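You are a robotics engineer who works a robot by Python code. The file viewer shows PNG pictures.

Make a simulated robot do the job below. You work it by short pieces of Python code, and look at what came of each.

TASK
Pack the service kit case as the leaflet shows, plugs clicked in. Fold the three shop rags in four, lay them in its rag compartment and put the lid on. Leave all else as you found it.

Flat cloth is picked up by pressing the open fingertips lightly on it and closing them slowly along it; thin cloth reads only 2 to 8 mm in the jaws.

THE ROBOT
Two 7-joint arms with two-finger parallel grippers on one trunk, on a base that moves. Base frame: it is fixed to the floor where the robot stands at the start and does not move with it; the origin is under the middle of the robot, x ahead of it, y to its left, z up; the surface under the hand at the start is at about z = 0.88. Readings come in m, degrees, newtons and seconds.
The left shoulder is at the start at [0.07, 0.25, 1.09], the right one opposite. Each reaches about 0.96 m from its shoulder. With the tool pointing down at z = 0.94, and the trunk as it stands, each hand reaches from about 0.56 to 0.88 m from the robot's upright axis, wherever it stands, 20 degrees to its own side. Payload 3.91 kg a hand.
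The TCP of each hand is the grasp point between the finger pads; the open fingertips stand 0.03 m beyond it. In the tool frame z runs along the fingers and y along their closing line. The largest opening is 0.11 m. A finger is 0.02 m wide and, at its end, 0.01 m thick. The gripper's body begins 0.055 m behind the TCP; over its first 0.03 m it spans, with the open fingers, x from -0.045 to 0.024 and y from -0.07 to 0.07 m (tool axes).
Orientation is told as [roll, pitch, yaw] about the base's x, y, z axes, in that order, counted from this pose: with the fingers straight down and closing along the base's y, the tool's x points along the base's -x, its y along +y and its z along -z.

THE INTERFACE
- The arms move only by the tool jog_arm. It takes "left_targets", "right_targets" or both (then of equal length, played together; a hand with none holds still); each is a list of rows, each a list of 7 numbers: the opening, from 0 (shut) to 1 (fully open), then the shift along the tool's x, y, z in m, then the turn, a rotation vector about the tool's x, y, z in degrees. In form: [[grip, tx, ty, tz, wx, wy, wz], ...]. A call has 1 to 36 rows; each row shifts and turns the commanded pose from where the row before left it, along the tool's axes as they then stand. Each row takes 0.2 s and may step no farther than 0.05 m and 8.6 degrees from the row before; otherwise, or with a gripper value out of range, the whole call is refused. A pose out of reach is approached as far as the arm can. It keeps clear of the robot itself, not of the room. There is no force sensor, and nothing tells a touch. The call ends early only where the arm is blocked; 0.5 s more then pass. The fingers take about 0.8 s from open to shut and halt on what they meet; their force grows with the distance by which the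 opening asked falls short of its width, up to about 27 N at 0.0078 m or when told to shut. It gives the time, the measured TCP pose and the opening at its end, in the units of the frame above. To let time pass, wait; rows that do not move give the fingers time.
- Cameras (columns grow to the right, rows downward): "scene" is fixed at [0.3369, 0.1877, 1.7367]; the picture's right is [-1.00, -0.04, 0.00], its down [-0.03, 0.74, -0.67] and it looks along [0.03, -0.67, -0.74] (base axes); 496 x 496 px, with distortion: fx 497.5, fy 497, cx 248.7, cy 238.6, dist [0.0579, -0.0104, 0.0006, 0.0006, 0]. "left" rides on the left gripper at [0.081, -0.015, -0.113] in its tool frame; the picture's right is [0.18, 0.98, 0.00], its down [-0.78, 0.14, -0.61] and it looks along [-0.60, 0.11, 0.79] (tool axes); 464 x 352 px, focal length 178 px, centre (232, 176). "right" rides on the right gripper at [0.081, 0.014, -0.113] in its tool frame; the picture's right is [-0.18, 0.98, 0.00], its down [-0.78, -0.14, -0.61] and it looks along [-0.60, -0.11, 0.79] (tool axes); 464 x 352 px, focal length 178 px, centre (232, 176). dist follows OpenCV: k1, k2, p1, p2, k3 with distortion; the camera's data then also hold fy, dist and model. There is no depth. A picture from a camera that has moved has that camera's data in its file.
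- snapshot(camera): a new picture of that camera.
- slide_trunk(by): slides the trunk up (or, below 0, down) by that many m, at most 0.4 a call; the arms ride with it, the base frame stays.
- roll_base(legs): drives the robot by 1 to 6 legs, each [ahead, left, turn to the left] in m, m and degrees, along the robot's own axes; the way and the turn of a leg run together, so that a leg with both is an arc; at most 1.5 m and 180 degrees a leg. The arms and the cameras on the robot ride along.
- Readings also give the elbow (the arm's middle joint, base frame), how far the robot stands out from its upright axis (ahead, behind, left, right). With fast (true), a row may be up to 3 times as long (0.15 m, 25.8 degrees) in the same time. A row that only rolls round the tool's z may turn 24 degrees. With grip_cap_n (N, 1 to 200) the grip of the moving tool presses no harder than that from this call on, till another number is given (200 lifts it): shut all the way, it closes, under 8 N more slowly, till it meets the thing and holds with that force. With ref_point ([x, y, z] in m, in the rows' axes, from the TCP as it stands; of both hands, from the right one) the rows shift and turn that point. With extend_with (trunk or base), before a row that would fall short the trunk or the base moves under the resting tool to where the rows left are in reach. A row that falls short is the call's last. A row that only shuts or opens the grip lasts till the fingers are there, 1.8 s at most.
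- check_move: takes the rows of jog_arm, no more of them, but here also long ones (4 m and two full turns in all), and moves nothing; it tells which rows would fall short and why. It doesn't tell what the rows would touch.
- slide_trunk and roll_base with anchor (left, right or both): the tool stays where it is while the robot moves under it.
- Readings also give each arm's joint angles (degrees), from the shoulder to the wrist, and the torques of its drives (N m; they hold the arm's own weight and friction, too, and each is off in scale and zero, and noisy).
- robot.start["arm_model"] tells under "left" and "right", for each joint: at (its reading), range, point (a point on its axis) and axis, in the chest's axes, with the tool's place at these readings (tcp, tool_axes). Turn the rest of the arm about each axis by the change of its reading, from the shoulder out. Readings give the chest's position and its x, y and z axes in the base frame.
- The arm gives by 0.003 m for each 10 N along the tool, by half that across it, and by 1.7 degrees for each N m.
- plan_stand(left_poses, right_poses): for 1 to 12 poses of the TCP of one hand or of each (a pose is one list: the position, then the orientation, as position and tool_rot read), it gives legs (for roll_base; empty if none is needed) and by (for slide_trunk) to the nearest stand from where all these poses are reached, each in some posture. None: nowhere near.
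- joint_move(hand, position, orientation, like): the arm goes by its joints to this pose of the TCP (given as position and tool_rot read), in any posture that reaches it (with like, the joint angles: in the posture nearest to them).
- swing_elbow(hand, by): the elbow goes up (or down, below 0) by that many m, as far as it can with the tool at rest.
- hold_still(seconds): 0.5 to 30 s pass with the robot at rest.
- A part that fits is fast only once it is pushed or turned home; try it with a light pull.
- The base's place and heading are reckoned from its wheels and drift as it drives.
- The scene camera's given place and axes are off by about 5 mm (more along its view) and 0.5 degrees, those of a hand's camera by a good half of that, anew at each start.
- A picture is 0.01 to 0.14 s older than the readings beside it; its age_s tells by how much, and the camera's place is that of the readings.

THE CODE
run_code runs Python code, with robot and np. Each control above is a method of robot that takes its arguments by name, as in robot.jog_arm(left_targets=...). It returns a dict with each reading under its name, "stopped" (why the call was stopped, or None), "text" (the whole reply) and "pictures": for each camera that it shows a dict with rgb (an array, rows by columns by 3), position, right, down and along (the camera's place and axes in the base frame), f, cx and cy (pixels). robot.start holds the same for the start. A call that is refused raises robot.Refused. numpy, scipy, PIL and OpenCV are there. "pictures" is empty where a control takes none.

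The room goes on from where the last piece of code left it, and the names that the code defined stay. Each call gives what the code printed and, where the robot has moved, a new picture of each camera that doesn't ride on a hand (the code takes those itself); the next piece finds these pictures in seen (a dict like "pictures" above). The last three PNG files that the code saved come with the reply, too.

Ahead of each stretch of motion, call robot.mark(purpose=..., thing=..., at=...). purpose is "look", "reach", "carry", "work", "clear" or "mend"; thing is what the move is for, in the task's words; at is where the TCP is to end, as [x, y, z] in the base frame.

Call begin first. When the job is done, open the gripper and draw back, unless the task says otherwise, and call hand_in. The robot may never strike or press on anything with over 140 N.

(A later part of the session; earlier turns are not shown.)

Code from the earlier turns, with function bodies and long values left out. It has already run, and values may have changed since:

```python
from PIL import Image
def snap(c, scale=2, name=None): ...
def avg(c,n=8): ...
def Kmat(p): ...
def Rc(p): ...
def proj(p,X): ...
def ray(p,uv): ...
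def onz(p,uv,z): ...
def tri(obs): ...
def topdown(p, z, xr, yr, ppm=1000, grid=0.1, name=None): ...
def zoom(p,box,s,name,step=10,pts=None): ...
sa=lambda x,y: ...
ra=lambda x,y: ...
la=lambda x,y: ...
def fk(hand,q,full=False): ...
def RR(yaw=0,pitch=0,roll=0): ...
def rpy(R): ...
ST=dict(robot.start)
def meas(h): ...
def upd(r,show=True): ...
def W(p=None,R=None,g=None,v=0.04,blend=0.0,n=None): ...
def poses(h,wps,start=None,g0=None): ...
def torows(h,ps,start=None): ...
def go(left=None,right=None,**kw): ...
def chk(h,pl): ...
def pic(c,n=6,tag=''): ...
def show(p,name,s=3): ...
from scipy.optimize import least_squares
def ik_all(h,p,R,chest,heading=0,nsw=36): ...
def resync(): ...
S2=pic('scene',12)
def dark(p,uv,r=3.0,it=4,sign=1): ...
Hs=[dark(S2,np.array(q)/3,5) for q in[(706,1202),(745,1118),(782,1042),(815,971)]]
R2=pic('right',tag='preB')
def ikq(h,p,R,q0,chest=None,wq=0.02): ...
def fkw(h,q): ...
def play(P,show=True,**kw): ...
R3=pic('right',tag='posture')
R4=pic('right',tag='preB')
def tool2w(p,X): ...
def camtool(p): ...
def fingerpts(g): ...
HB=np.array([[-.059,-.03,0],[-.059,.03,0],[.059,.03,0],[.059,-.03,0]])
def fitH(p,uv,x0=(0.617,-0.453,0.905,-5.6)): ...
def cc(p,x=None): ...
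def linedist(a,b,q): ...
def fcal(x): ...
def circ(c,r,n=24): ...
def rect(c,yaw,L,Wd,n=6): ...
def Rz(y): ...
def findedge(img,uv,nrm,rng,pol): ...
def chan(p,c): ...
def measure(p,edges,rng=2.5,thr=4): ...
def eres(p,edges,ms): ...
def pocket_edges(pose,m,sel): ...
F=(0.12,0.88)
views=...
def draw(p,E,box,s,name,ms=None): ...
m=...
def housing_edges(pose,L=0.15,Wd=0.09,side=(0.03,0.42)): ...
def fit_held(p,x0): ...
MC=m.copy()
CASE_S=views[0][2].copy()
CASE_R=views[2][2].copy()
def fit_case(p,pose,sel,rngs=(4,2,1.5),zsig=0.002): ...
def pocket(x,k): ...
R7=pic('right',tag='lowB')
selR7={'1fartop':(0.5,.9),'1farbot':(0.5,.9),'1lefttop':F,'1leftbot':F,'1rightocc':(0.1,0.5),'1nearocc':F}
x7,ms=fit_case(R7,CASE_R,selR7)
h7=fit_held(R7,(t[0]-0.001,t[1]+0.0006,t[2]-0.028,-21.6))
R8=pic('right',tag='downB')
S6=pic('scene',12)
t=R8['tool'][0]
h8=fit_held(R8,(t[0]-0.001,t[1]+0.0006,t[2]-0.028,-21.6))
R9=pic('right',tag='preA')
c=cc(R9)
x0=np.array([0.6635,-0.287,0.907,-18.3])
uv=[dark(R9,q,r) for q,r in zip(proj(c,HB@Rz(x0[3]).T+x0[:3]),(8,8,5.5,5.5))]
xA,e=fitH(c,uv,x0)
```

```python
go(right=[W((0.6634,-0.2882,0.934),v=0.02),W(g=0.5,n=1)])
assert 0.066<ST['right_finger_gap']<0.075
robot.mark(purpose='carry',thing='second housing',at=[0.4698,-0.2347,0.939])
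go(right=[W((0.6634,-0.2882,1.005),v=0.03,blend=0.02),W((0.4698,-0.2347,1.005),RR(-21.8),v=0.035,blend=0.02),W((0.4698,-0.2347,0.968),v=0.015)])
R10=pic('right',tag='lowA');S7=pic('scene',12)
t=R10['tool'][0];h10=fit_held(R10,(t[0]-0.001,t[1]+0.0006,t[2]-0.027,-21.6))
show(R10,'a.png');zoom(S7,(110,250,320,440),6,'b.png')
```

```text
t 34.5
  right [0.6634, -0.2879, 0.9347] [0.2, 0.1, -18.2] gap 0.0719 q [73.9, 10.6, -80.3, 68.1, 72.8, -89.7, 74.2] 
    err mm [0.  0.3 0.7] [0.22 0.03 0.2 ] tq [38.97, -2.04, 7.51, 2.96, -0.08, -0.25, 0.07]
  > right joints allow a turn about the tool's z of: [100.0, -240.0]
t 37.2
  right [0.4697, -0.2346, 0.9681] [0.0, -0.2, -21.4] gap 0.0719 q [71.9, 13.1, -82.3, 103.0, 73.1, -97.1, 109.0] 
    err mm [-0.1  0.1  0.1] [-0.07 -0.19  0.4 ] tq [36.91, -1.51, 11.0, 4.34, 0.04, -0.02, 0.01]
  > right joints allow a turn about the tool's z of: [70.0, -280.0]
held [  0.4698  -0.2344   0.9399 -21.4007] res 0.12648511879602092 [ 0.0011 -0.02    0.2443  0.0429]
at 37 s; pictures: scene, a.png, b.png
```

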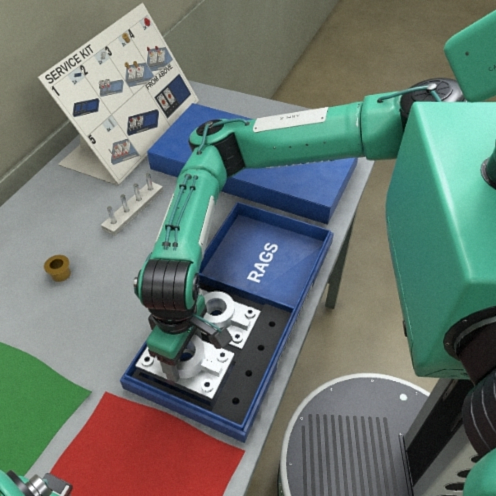

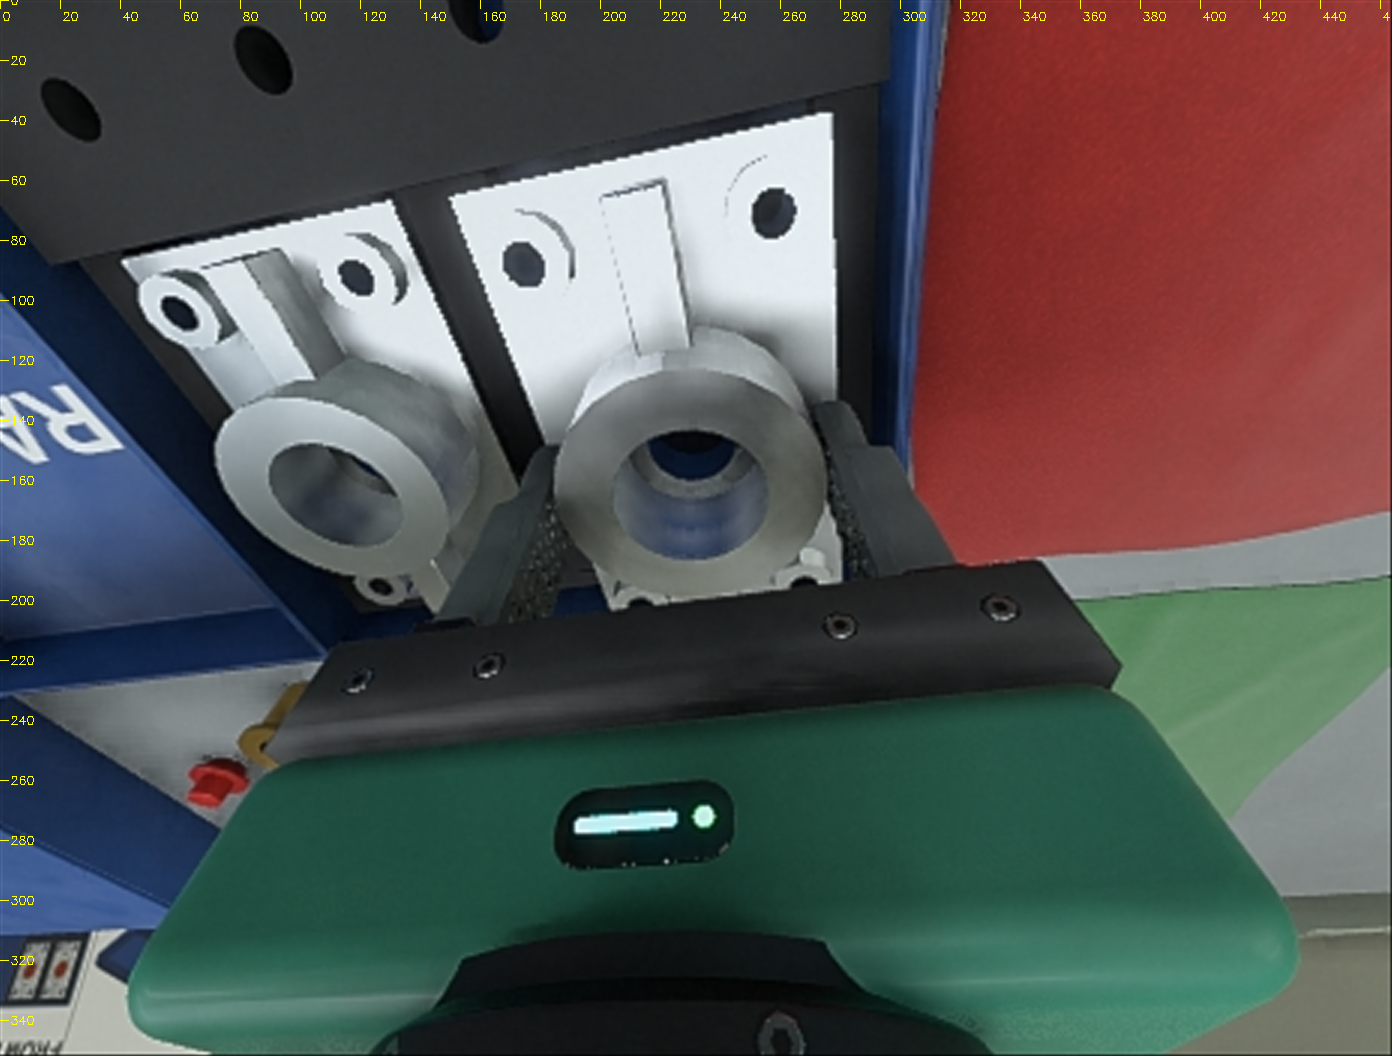

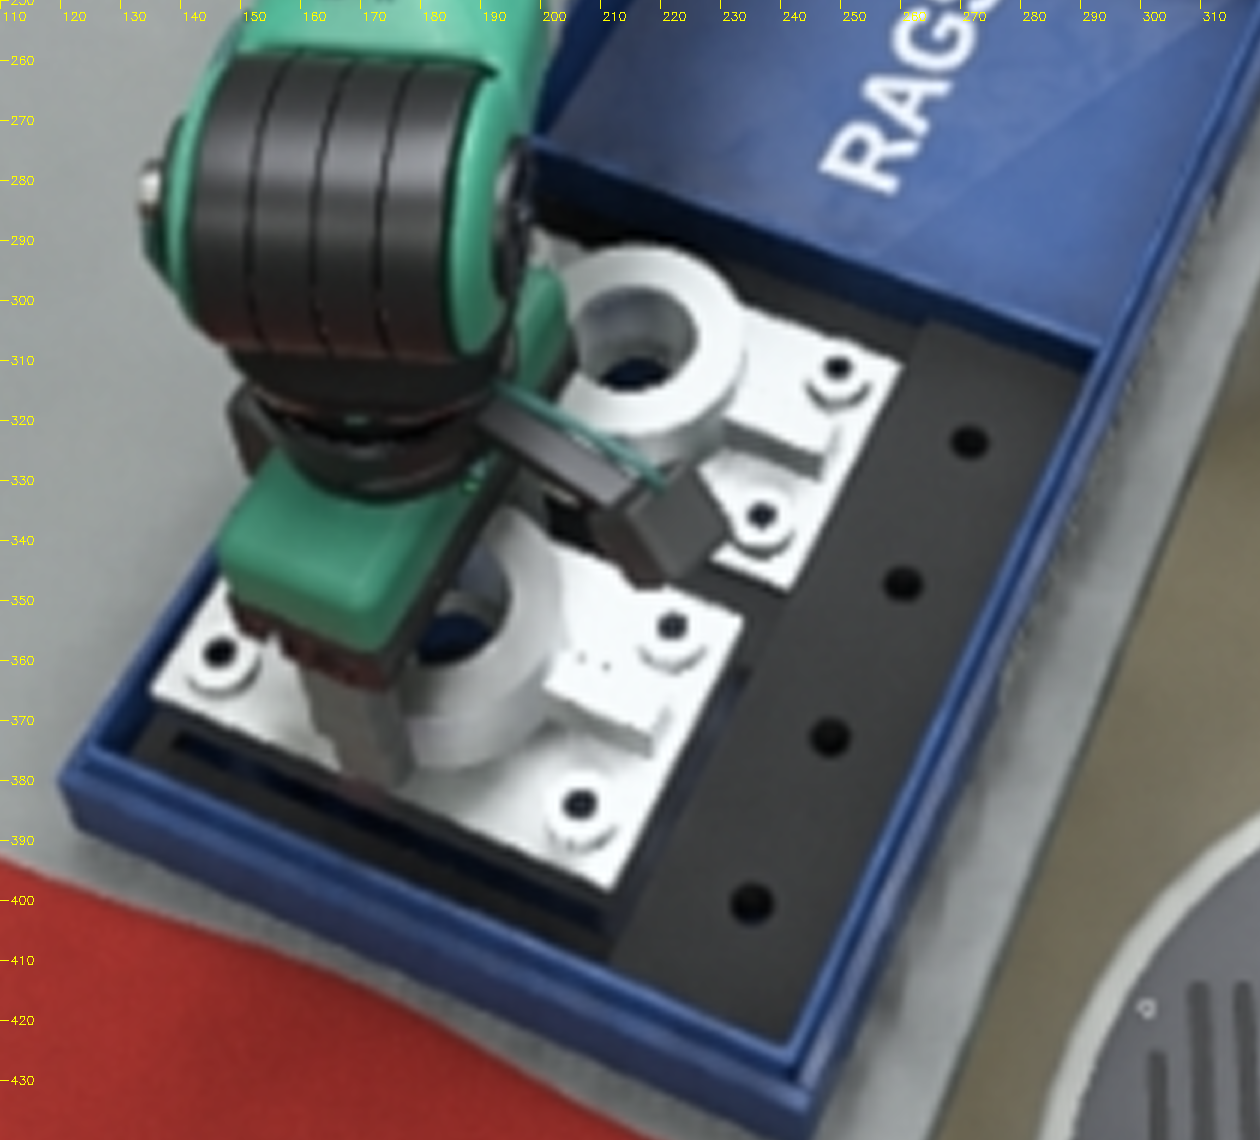

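```python
c=cc(R10)
HOL=(onz(S2,np.array(Hs),CASE_S[2]+MC[4])-CASE_S[:3])@Rz(CASE_S[3]);print('holes in case frame',HOL)
uv=[dark(R10,np.array(q)/3,r) for q,r in[((178,314),8),((356,278),8),((380,586),5)]]
sx=least_squares(lambda x:(proj(c,HB[[0,1,3]]@Rz(x[3]).T+x[:3])-uv).ravel(),(0.425,-0.3458,0.912,-21.6));print('B seen',sx.x,sx.fun,'B placed',h8)
def ellipse_fit(p,X0,r0,ch='l',pol=-1,rngs=(4,2),arc=(0,360),fixz=True,fixr=False,n=36,thr=3,ret=False):
    """circle on a level plane; pol: sign of the change toward the centre"""
    x=np.r_[X0,r0];img=chan(p,ch);a=np.radians(np.linspace(arc[0],arc[1],n,endpoint=False))
    for rng in rngs:
        Q=[]
        for t in a:
            e=np.array([np.cos(t),np.sin(t),0]);tt=np.array([-e[1],e[0],0]);X=x[:3]+x[3]*e
            u,u2,u3=proj(p,np.array([X,X+1e-4*tt,X-1e-4*e]))
            if not(2<u[0]<img.shape[1]-3 and 2<u[1]<img.shape[0]-3): continue
            d=(u2-u)/np.linalg.norm(u2-u);nn=np.array([-d[1],d[0]]);nn*=np.sign(nn@(u3-u))
            q,s=findedge(img,u,nn,rng,pol)
            if q is not None and s>thr:Q.append(q)
        Q=np.array(Q)
        def f(y):
            P=onz(p,Q,y[2]);return np.r_[(np.linalg.norm(P[:,:2]-y[:2],axis=1)-y[3])*1000,(y[2]-X0[2])*(1e5 if fixz else 30),(y[3]-r0)*(1e5 if fixr else 10)]
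        s=least_squares(f,x,loss='soft_l1',f_scale=0.2,x_scale=.001);x=s.x
    return (x,Q,np.median(np.abs(s.fun))) if ret else x
hh=[ellipse_fit(c,onz(c,np.array(q)/3,0.909),0.006,ret=True) for q in[(263,60),(71,109)]]
for h,k in zip(hh,(2,3)): print(h[0],h[2],'pred',CASE_R[:3]+Rz(CASE_R[3])@HOL[k])
def local(X,pose): return (np.asarray(X)-pose[:3])@Rz(pose[3])
print('pocket edge bits',local(onz(c,np.array([(818,100),(445,176)])/3,0.9005),np.r_[h10[:3],h10[3]]))
x10,ms=fit_case(R10,CASE_R,{'1nearocc':F,'2nearocc':F},rngs=(3,))
zoom(R10,(130,10,310,80),8,'a.png',pts=proj(c,np.r_[rect(pocket(CASE_R,1)+[0,0,MC[3]],CASE_R[3],MC[0],MC[1],30),rect(pocket(CASE_R,1)+[0,0,MC[4]],CASE_R[3],MC[0],MC[1],30)[60:90]]))
```

```text
holes in case frame [[-0.1068  0.0842  0.021 ]
 [-0.1069  0.0283  0.021 ]
 [-0.107  -0.0278  0.021 ]
 [-0.1068 -0.0836  0.021 ]]
B seen [  0.425   -0.346    0.9099 -21.8869] [-0.339   0.1336  0.2338  0.0832  0.1377 -0.3164] B placed [  0.425   -0.3458   0.9123 -21.7489]
[ 0.3381 -0.2742  0.909   0.0063] 0.02809825640268885 pred [ 0.3375 -0.2763  0.9082]
[ 0.3182 -0.3244  0.909   0.0062] 0.03472675882387104 pred [ 0.3171 -0.3283  0.9082]
pocket edge bits [[-0.0766  0.0478 -0.0394]
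 [-0.0785 -0.0562 -0.0394]]
case [  0.4354  -0.3221   0.8872 -21.2339] n 11 res 0.12614007657488457
at 37 s; pictures: a.png
```

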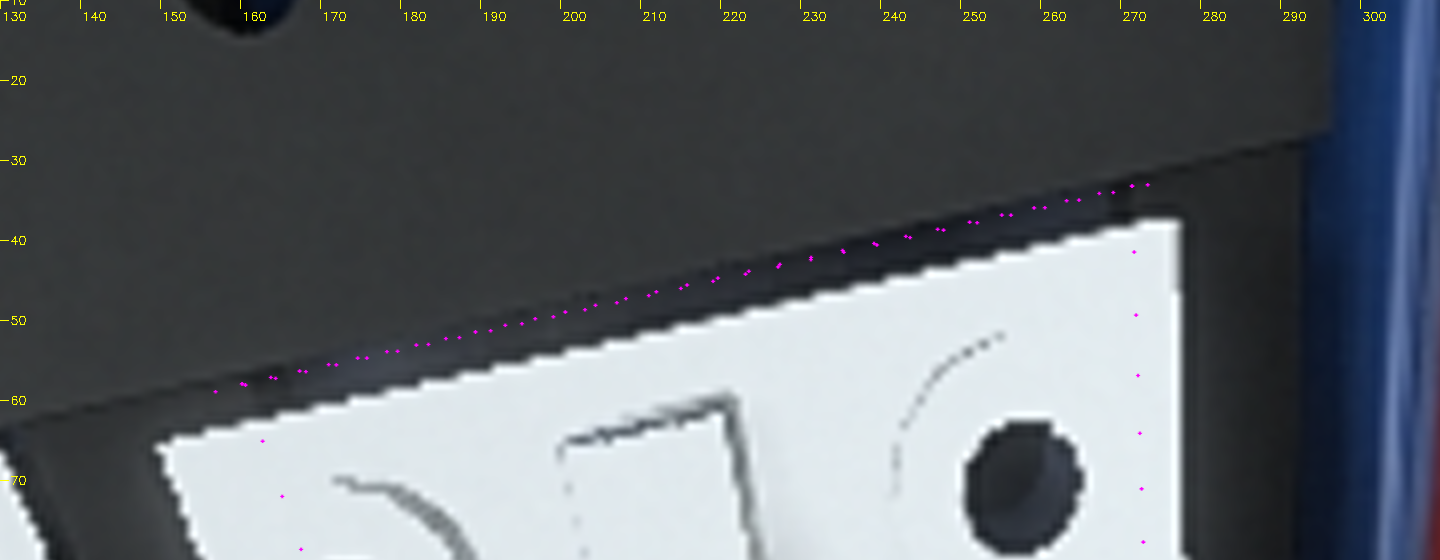

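```python
go(right=[W((0.4687,-0.2340,0.959),RR(-21.85),v=0.009),W((0.4687,-0.2340,0.9395),v=0.007)])
R11=pic('right',tag='downA');S8=pic('scene',12)
t=R11['tool'][0];h11=fit_held(R11,(t[0],t[1],t[2]-0.028,-21.6));print(h11[:3]-t,h10[:3]-R10['tool'][0])
zoom(R11,(0,0,364,210),4,'a.png');zoom(S8,(110,250,320,440),6,'b.png')
```

```text
t 38.6
  right [0.4686, -0.234, 0.9398] [0.1, -0.1, -21.4] gap 0.0719 q [69.7, 13.2, -83.9, 102.1, 70.5, -95.0, 108.3] 
    err mm [-0.1  0.   0.3] [ 0.06 -0.13  0.45] tq [35.2, -1.64, 11.07, 3.82, 0.01, -0.09, 0.01]
  > right joints allow a turn about the tool's z of: [70.0, -280.0]
held [  0.4685  -0.2338   0.9118 -21.3984] res 0.12867989493491047 [-0.0871 -0.1368  0.1625 -0.1131]
[-0.0001  0.0002 -0.028 ] [ 0.0001  0.0002 -0.0282]
at 39 s; pictures: scene, a.png, b.png
```

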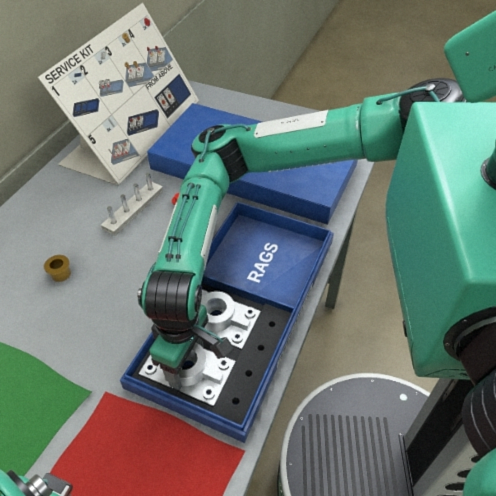

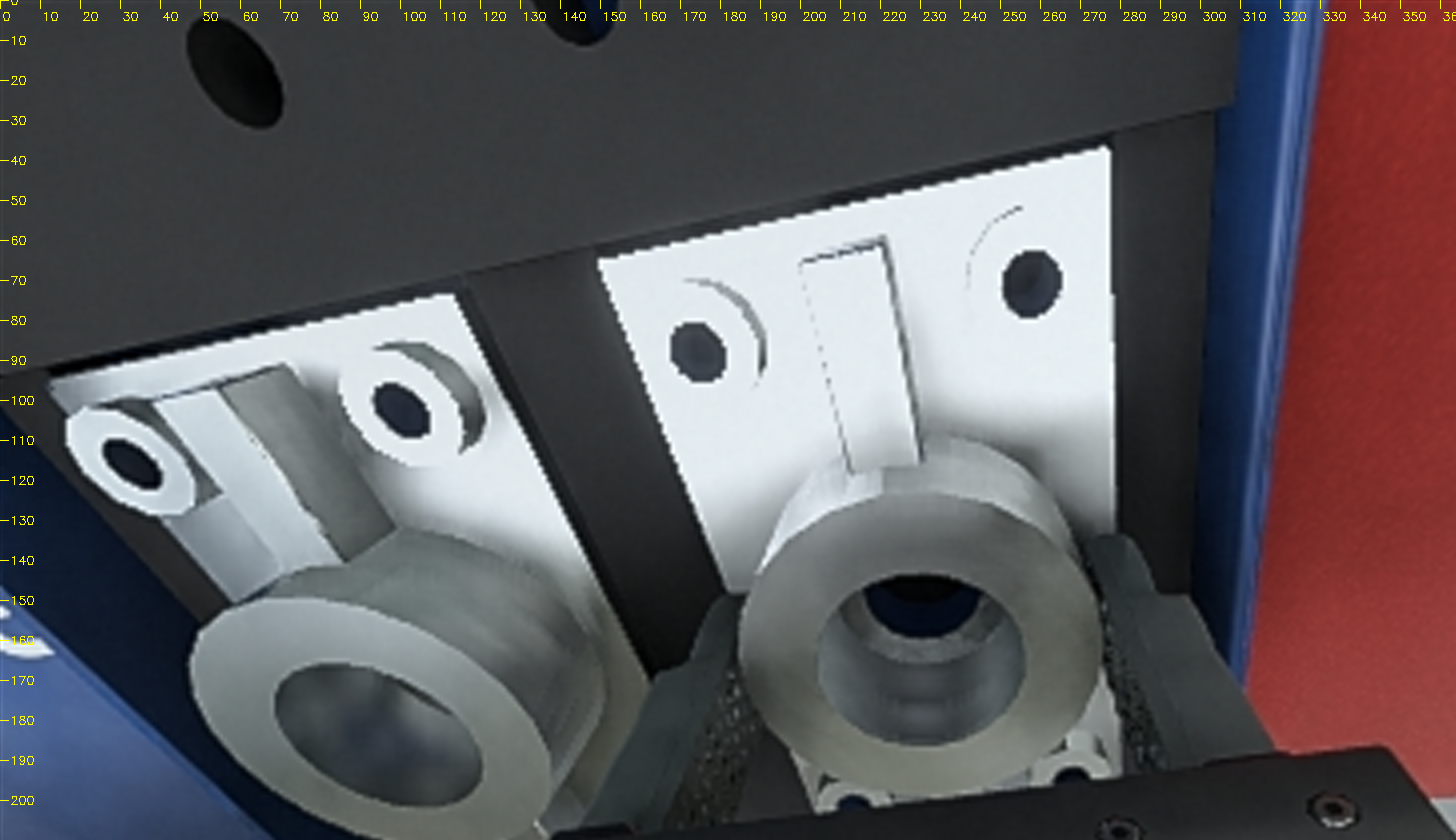

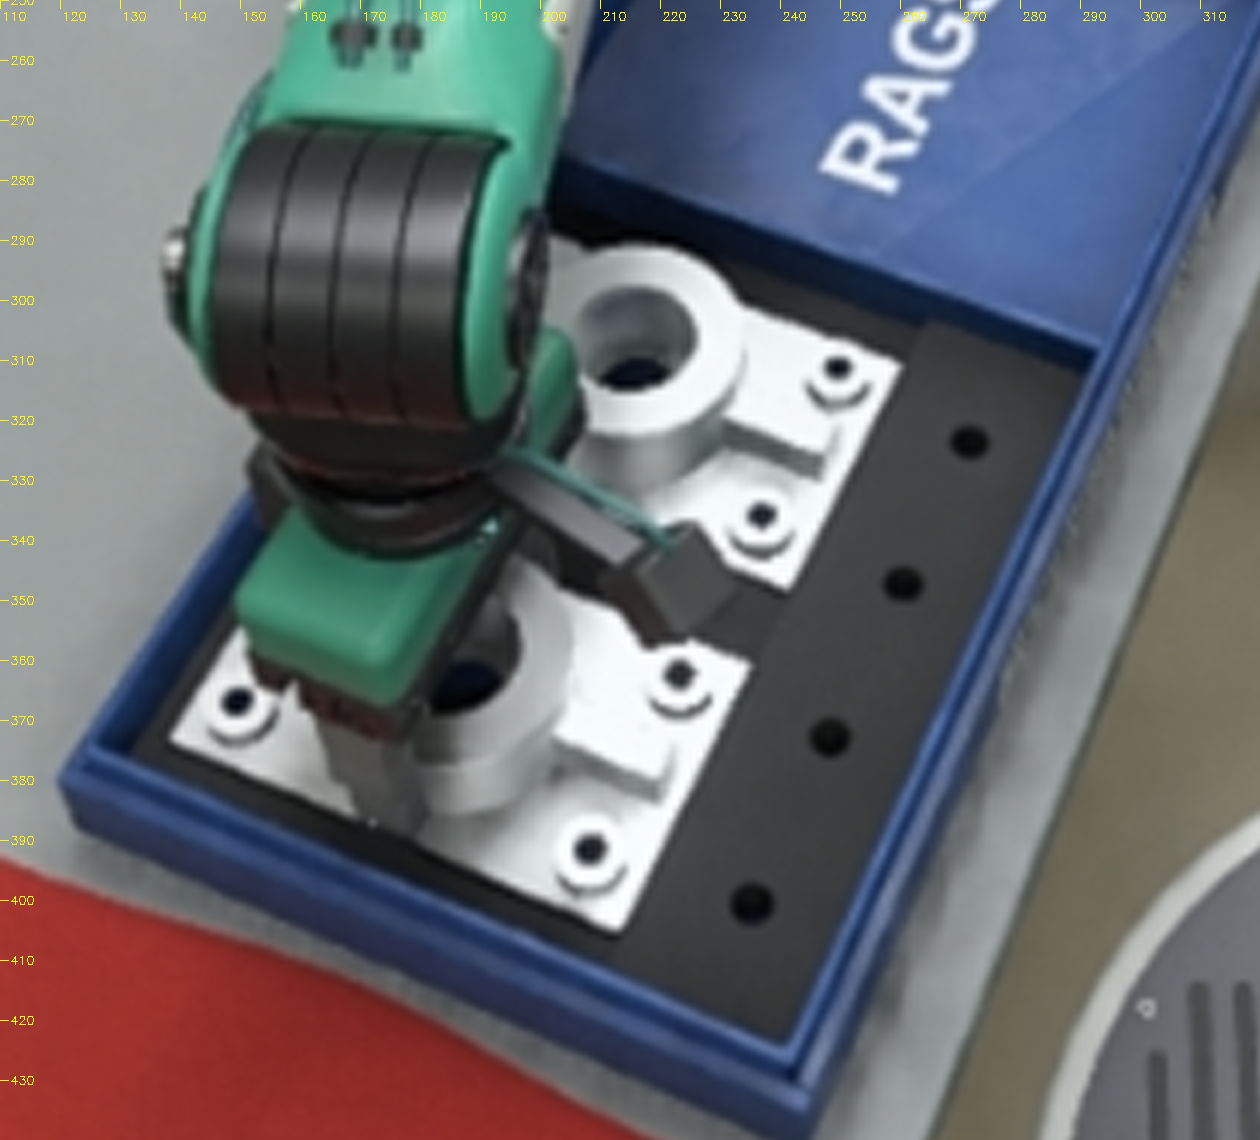

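```python
c4=cc(R4);c2=cc(R2)
for z in(0.917,0.92,0.923):
    o=[]
    for c,uv in((c4,(320/3,208/3)),(c2,(455/3,216/3)),(cc(R3),(951/3,383/3))):
        X=onz(c,uv,z);a=ellipse_fit(c,X,0.014,'r',-1,rngs=(4,2));b=ellipse_fit(c,X,0.026,'rb',1,rngs=(5,2));o.append(np.r_[a[[0,1,3]],b[[0,1,3]]])
    print(z,np.array(o))
bore=ellipse_fit(cc(R11),h11[:3]+[0,0,0.022],0.0205,'l',0,rngs=(3,1.5),ret=True);print('bore',bore[0],bore[2])
zoom(R4,(0,20,160,145),8,'a.png')
zoom(S2,(160,185,200,255),16,'b.png')
zoom(R10,(50,220,110,280),16,'c.png')
```

```text
0.917 [[ 0.5306 -0.5481  0.0136  0.5306 -0.548   0.0252]
 [ 0.5285 -0.5522  0.0136  0.5285 -0.5519  0.025 ]
 [ 0.5319 -0.5518  0.0134  0.5313 -0.5521  0.0253]]
0.92 [[ 0.5307 -0.5463  0.0134  0.5307 -0.5461  0.0248]
 [ 0.5284 -0.5509  0.0134  0.5284 -0.5507  0.0247]
 [ 0.5303 -0.5529  0.0132  0.5297 -0.5532  0.025 ]]
0.923 [[ 0.5308 -0.5444  0.0132  0.5308 -0.5442  0.0244]
 [ 0.5283 -0.5497  0.0132  0.5283 -0.5495  0.0244]
 [ 0.5286 -0.554   0.0131  0.5281 -0.5543  0.0248]]
bore [ 0.4694 -0.2345  0.9338  0.0211] 0.07075783657335168
at 39 s; pictures: a.png, b.png, c.png
```

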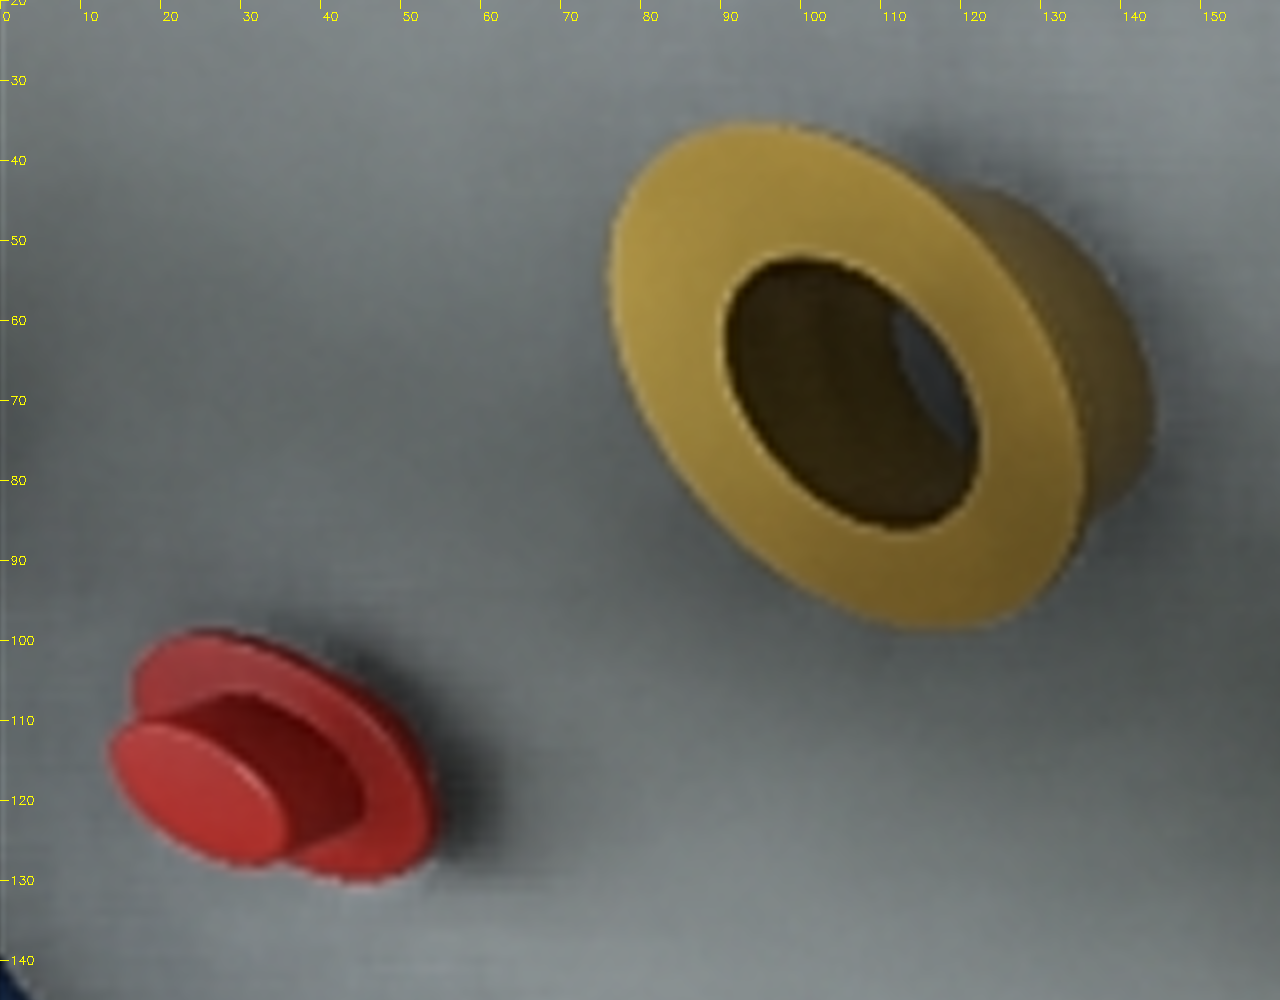

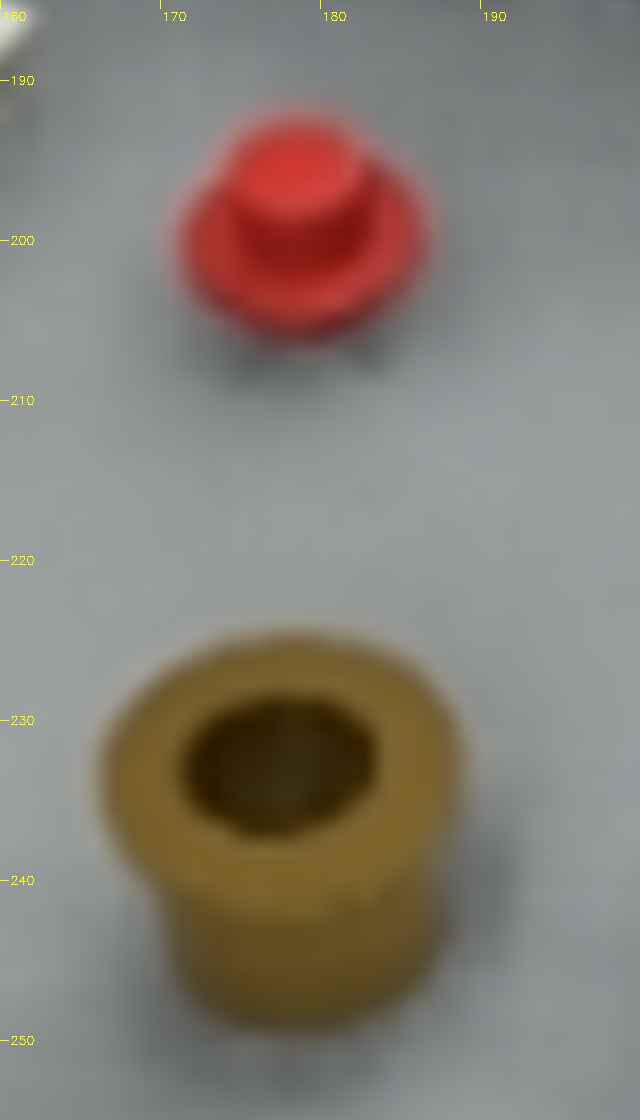

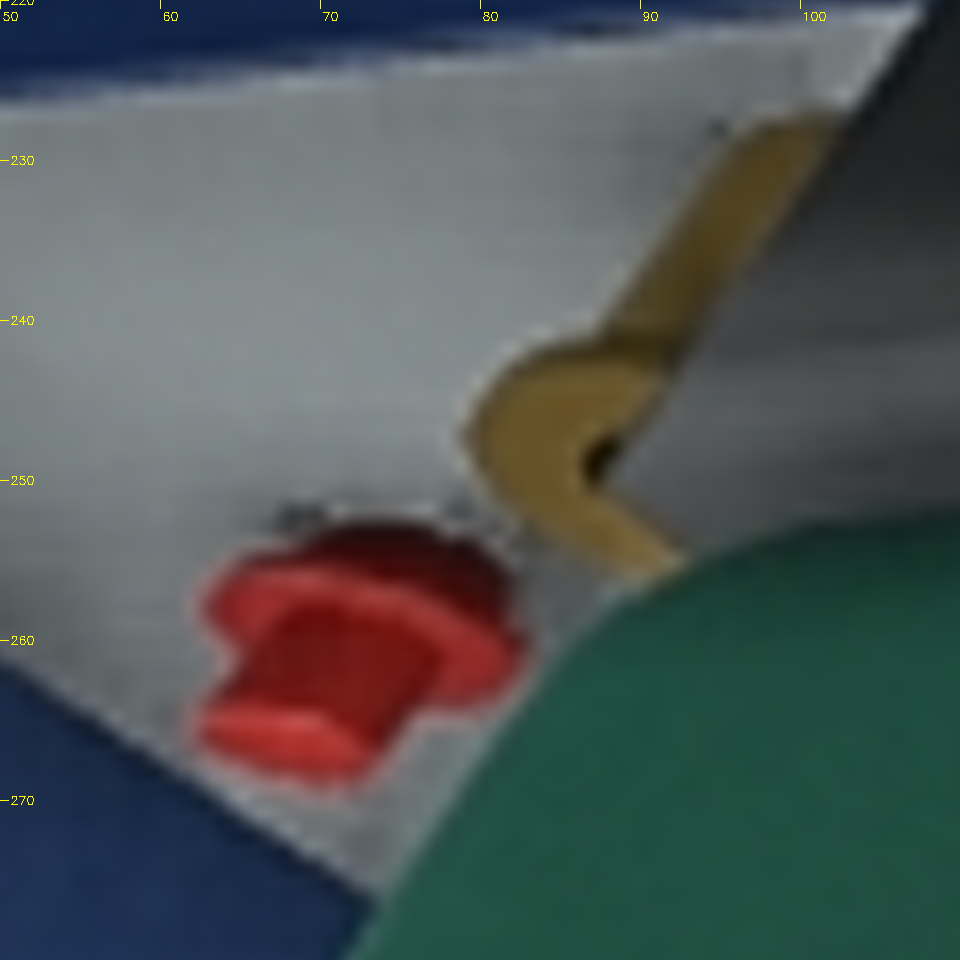

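```python
robot.mark(purpose='clear',thing='second housing',at=[0.4687,-0.234,0.99])
go(right=[W(g=0.75,n=1)],show=False)
robot.mark(purpose='reach',thing='bushing',at=[0.5307,-0.547,0.943])
go(right=[W((0.4687,-0.234,1.0),g=0.75,v=0.03,blend=0.02),W((0.5307,-0.547,0.995),RR(-21.6),0.64,v=0.04,blend=0.015),W((0.5307,-0.547,0.975),v=0.02)])
R12=pic('right',tag='preBush2');S9=pic('scene',12)
c=cc(R12)
for z in(0.917,0.92):
    X=np.array([0.5307,-0.547,z]);a=ellipse_fit(c,X,0.0135,'r',-1,rngs=(5,2));b=ellipse_fit(c,a[:3],0.025,'rb',1,rngs=(5,2));print(a,b)
zoom(R12,(100,60,340,220),6,'a.png');zoom(S9,(110,250,320,440),6,'b.png')
```

```text
t 42.9
  right [0.5309, -0.5466, 0.9746] [0.1, -0.2, -21.2] gap 0.0698 q [70.6, 52.9, -76.4, 109.5, 78.1, -91.6, 76.1] 
    err mm [ 0.2  0.4 -0.4] [ 0.02 -0.22  0.4 ] tq [27.92, 4.02, 8.13, 3.03, 0.0, -0.12, 0.08]
  > right joints allow a turn about the tool's z of: [100.0, -250.0]
[ 0.5298 -0.5495  0.917   0.0136] [ 0.5296 -0.5493  0.917   0.0252]
[ 0.5286 -0.5487  0.92    0.0133] [ 0.5284 -0.5485  0.92    0.0247]
at 43 s; pictures: scene, a.png, b.png
```

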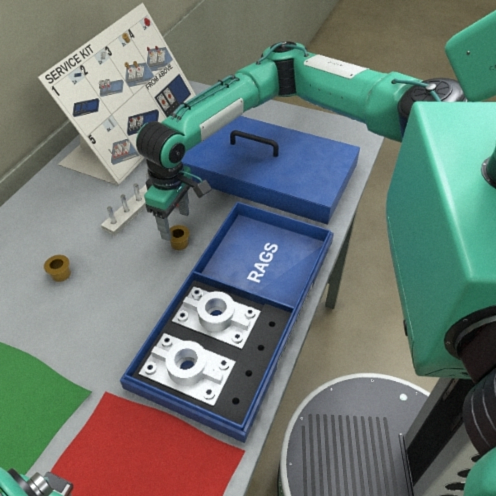

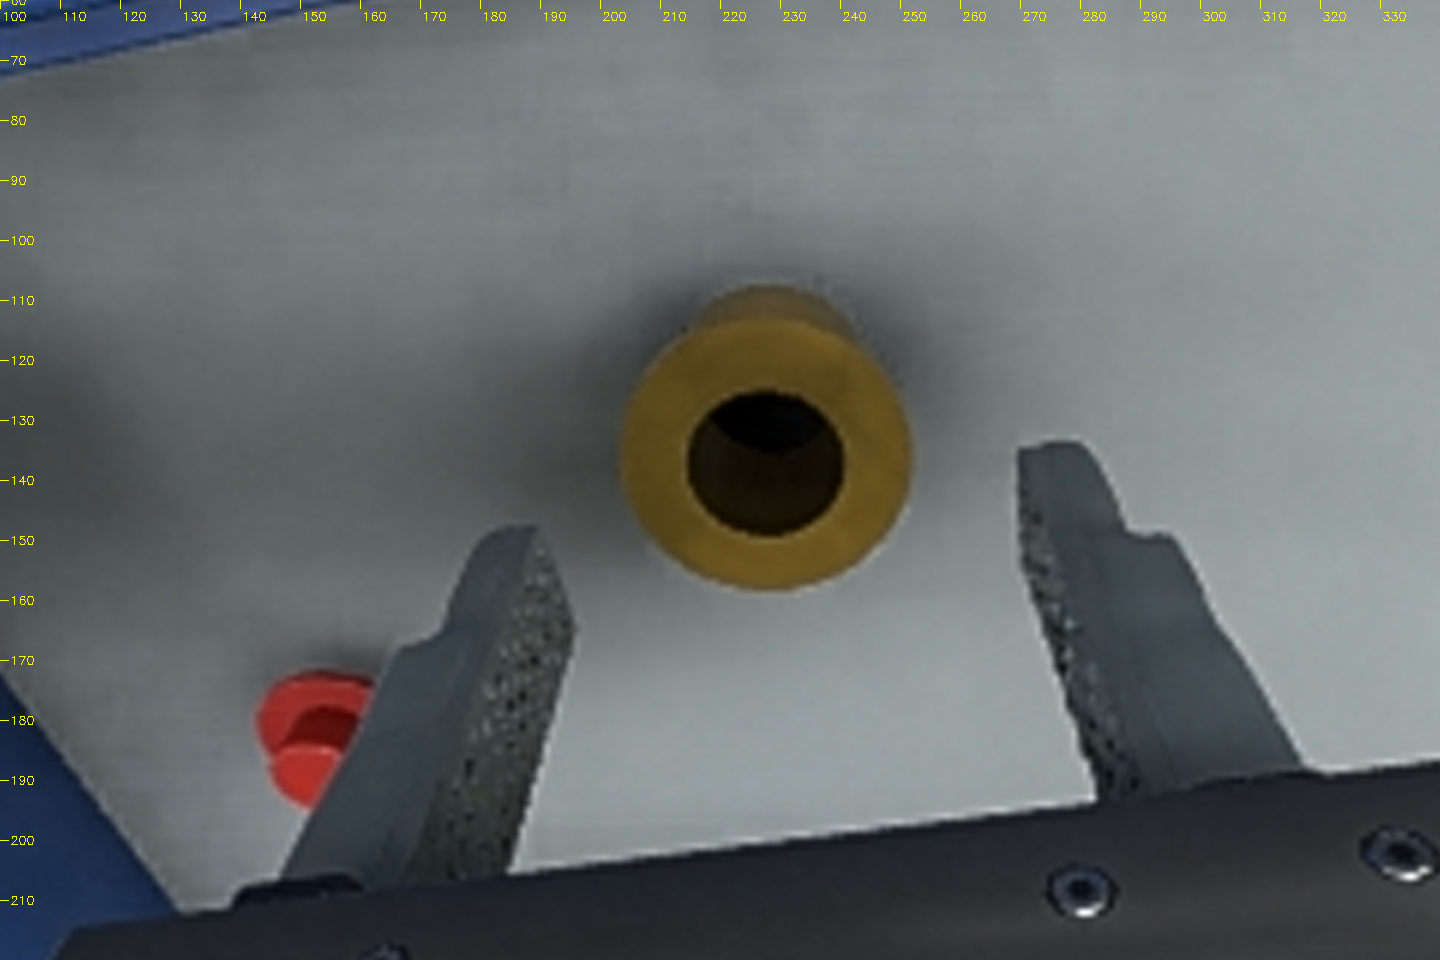

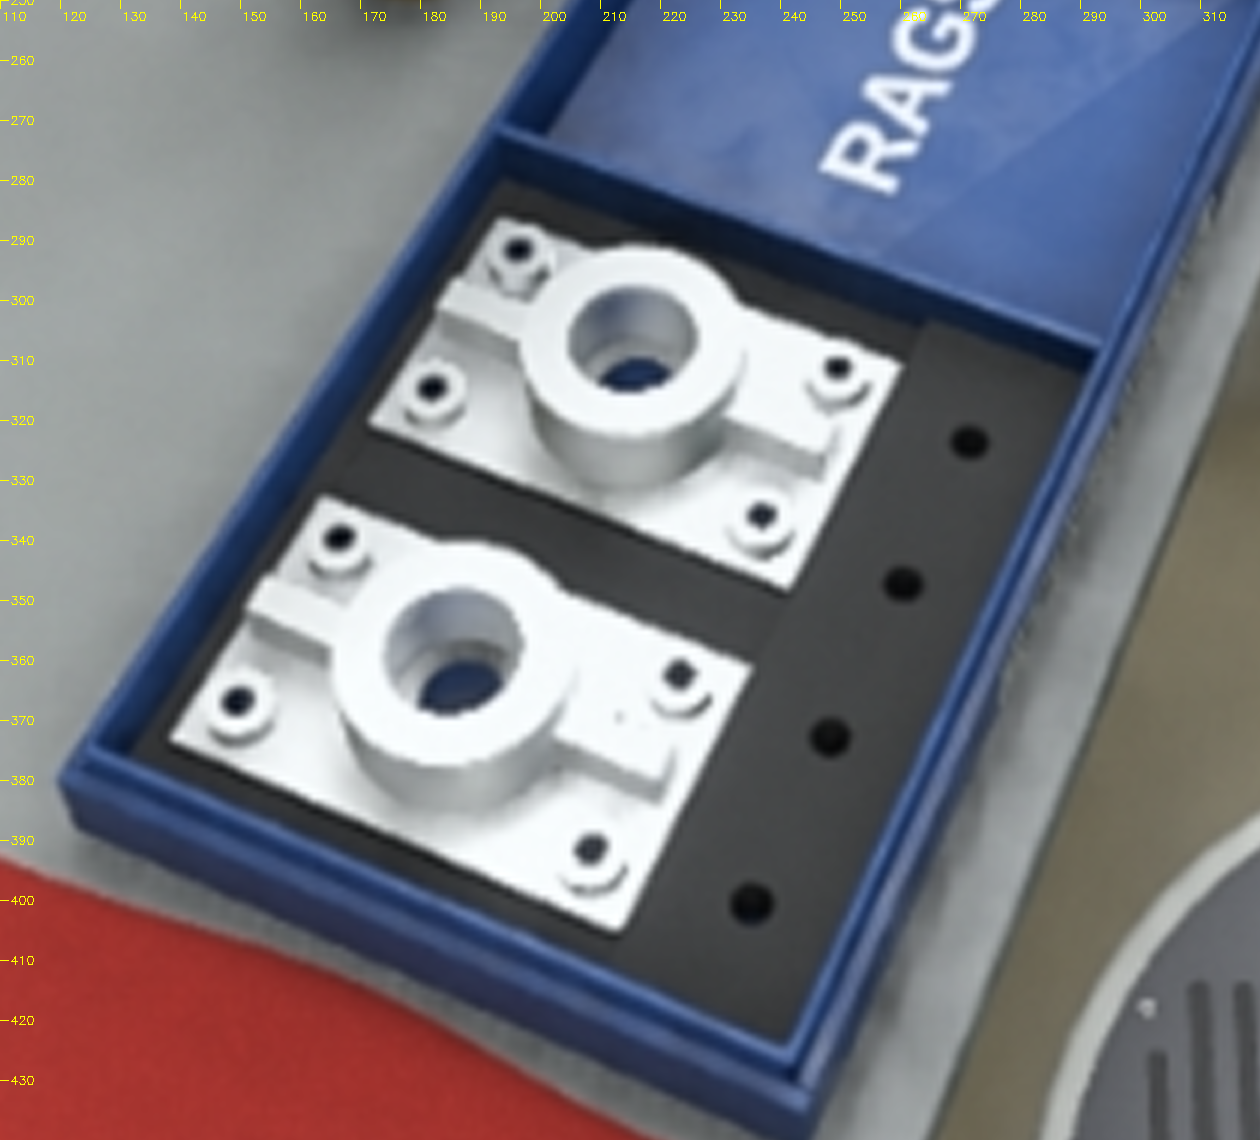

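```python
go(right=[W((0.5290,-0.5493,0.9412),v=0.015),W(g=0.3,n=1)])
R13=pic('right',tag='graspBush2')
assert 0.044<ST['right_finger_gap']<0.053
robot.mark(purpose='carry',thing='bushing',at=[0.4255,-0.346,0.964])
go(right=[W((0.5290,-0.5493,1.02),v=0.03,blend=0.02),W((0.4255,-0.3462,1.02),RR(-21.8),v=0.035,blend=0.012),W((0.4255,-0.3462,1.001),v=0.012)])
R14=pic('right',tag='overB');S10=pic('scene',12)
a=zoom(R13,(160,80,300,210),5,None);b=zoom(R14,(160,80,300,210),5,None);Image.fromarray(np.hstack([a,b])).save('a.png')
zoom(R14,(130,20,400,210),5,'b.png');zoom(S10,(170,260,270,350),10,'c.png')
```

```text
t 44.4
  right [0.5293, -0.5486, 0.9407] [0.0, -0.1, -21.2] gap 0.048 q [67.5, 52.7, -77.6, 108.5, 75.2, -88.7, 75.6] 
    err mm [ 0.3  0.7 -0.5] [-0.04 -0.09  0.4 ] tq [28.43, 4.37, 8.07, 2.56, -0.17, -0.09, 0.09]
  > right joints allow a turn about the tool's z of: [100.0, -250.0]
t 47.7
  right [0.4254, -0.346, 1.0009] [0.1, -0.1, -21.4] gap 0.048 q [72.6, 29.7, -79.2, 121.4, 77.7, -99.3, 110.5] 
    err mm [-0.1  0.2 -0.1] [ 0.06 -0.13  0.4 ] tq [31.25, 1.58, 9.12, 2.49, 0.06, -0.19, -0.01]
  > right joints allow a turn about the tool's z of: [60.0, -280.0]
at 48 s; pictures: scene, a.png, b.png, c.png
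```

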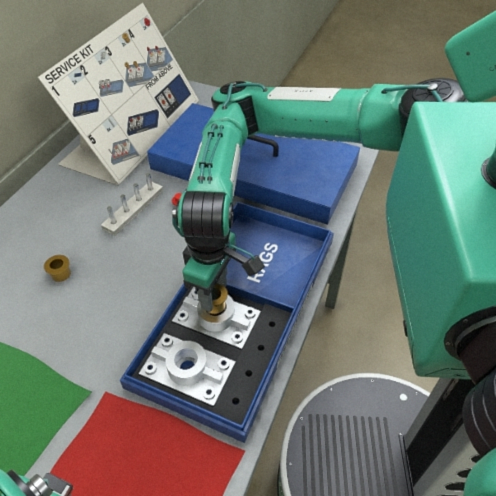

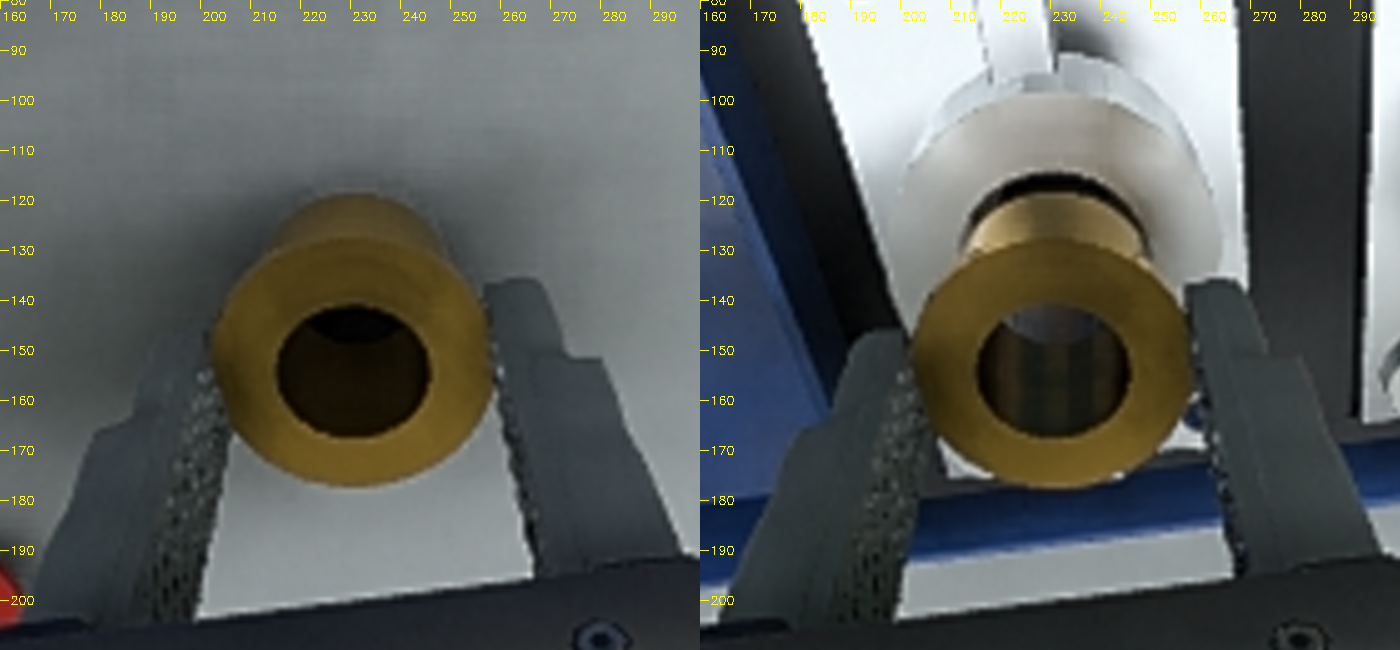

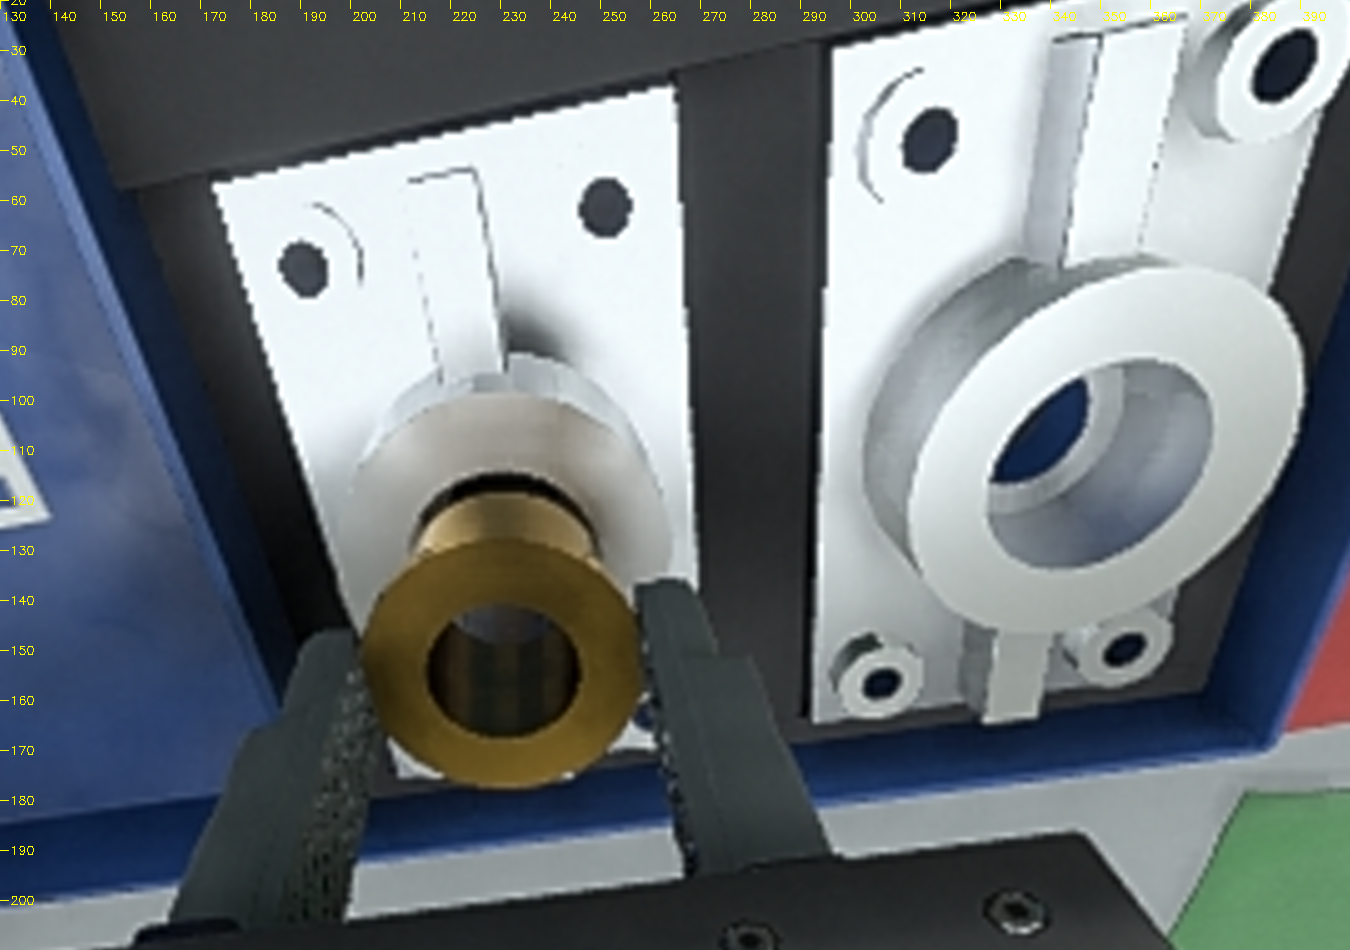

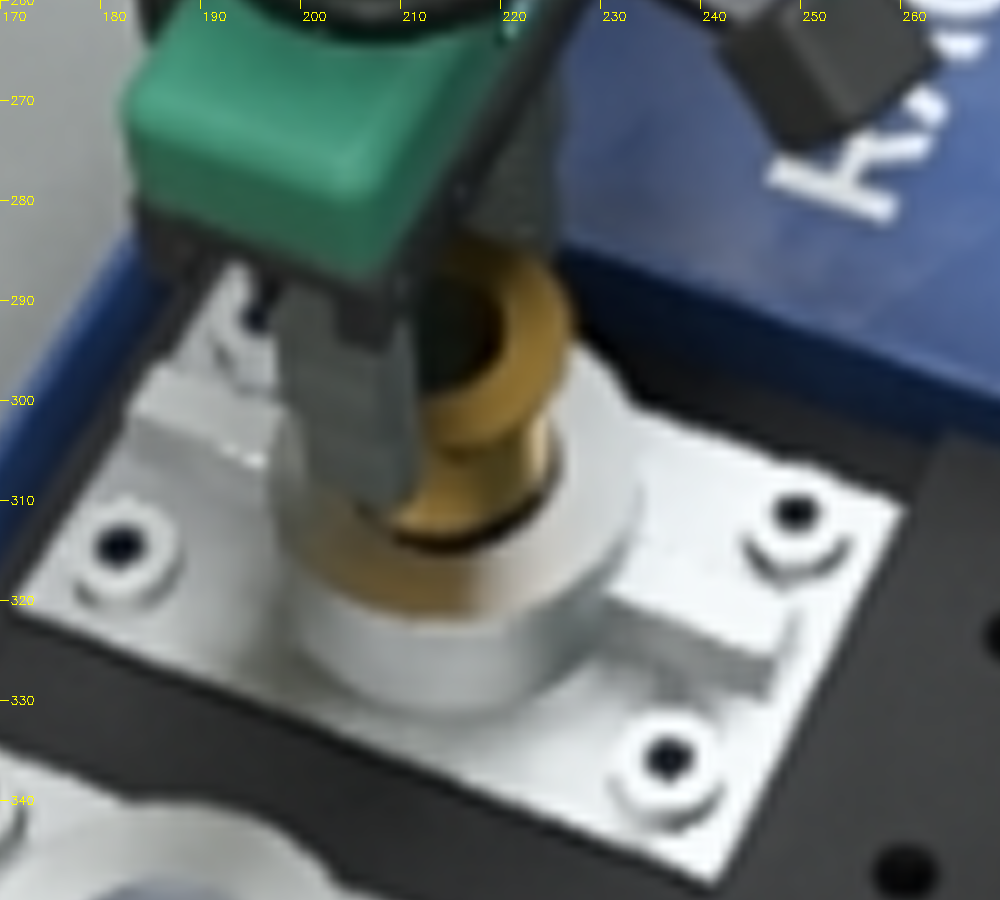

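```python
def fit_seated(p,x0,idx=(0,1),rad=8):
    c=cc(p);x=np.array(x0,float);idx=list(idx)
    for rng in(3,1.5):
        ms=measure(c,housing_edges(x,side=(0.03,0.4)),rng)
        uv=[dark(p,q,rad if i<2 else 5) for i,q in zip(idx,proj(c,HB[idx]@Rz(x[3]).T+x[:3]))]
        s=least_squares(lambda x:np.r_[eres(c,housing_edges(x),ms),3*(proj(c,HB[idx]@Rz(x[3]).T+x[:3])-uv).ravel()],x,loss='soft_l1',f_scale=0.5,x_scale=[.001,.001,.001,.1]);x=s.x
    return x
def held_bush(p):
    c=cc(p);t,R=p['tool'];X=t+[0,0,-0.0228]
    a=ellipse_fit(c,X,0.0135,'r',-1,rngs=(4,2),fixz=False,fixr=True);b=ellipse_fit(c,X,0.0135,'r',-1,rngs=(4,2))
    return a,b
for p in(R13,R14):
    a,b=held_bush(p);print(a,b,a[:3]-p['tool'][0])
xb=fit_seated(R14,(0.425,-0.3458,0.9115,-21.7));print('housing',xb)
c=cc(R14)
bo=ellipse_fit(c,xb[:3]+[0,0,0.022],0.021,'l',-1,rngs=(2,1.5),arc=(100,220),fixr=True);print('bore arc',bo)
bb=ellipse_fit(c,b[:3]-[0,0,0.036],0.020,'r',1,rngs=(2,1.5),arc=(105,215),fixr=True);print('bush bottom',bb)
```

```text
[ 0.5292 -0.5482  0.9182  0.0135] [ 0.5293 -0.5483  0.9179  0.0135] [-0.0001  0.0004 -0.0225]
[ 0.4253 -0.3455  0.9789  0.0135] [ 0.4257 -0.3457  0.9781  0.0136] [-0.0001  0.0005 -0.022 ]
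housing [  0.4254  -0.3454   0.9123 -21.7614]
bore arc [ 0.4258 -0.3461  0.9343  0.021 ]
bush bottom [ 0.426  -0.3457  0.9421  0.02  ]
at 48 s; pictures: none, as the robot has not moved
```

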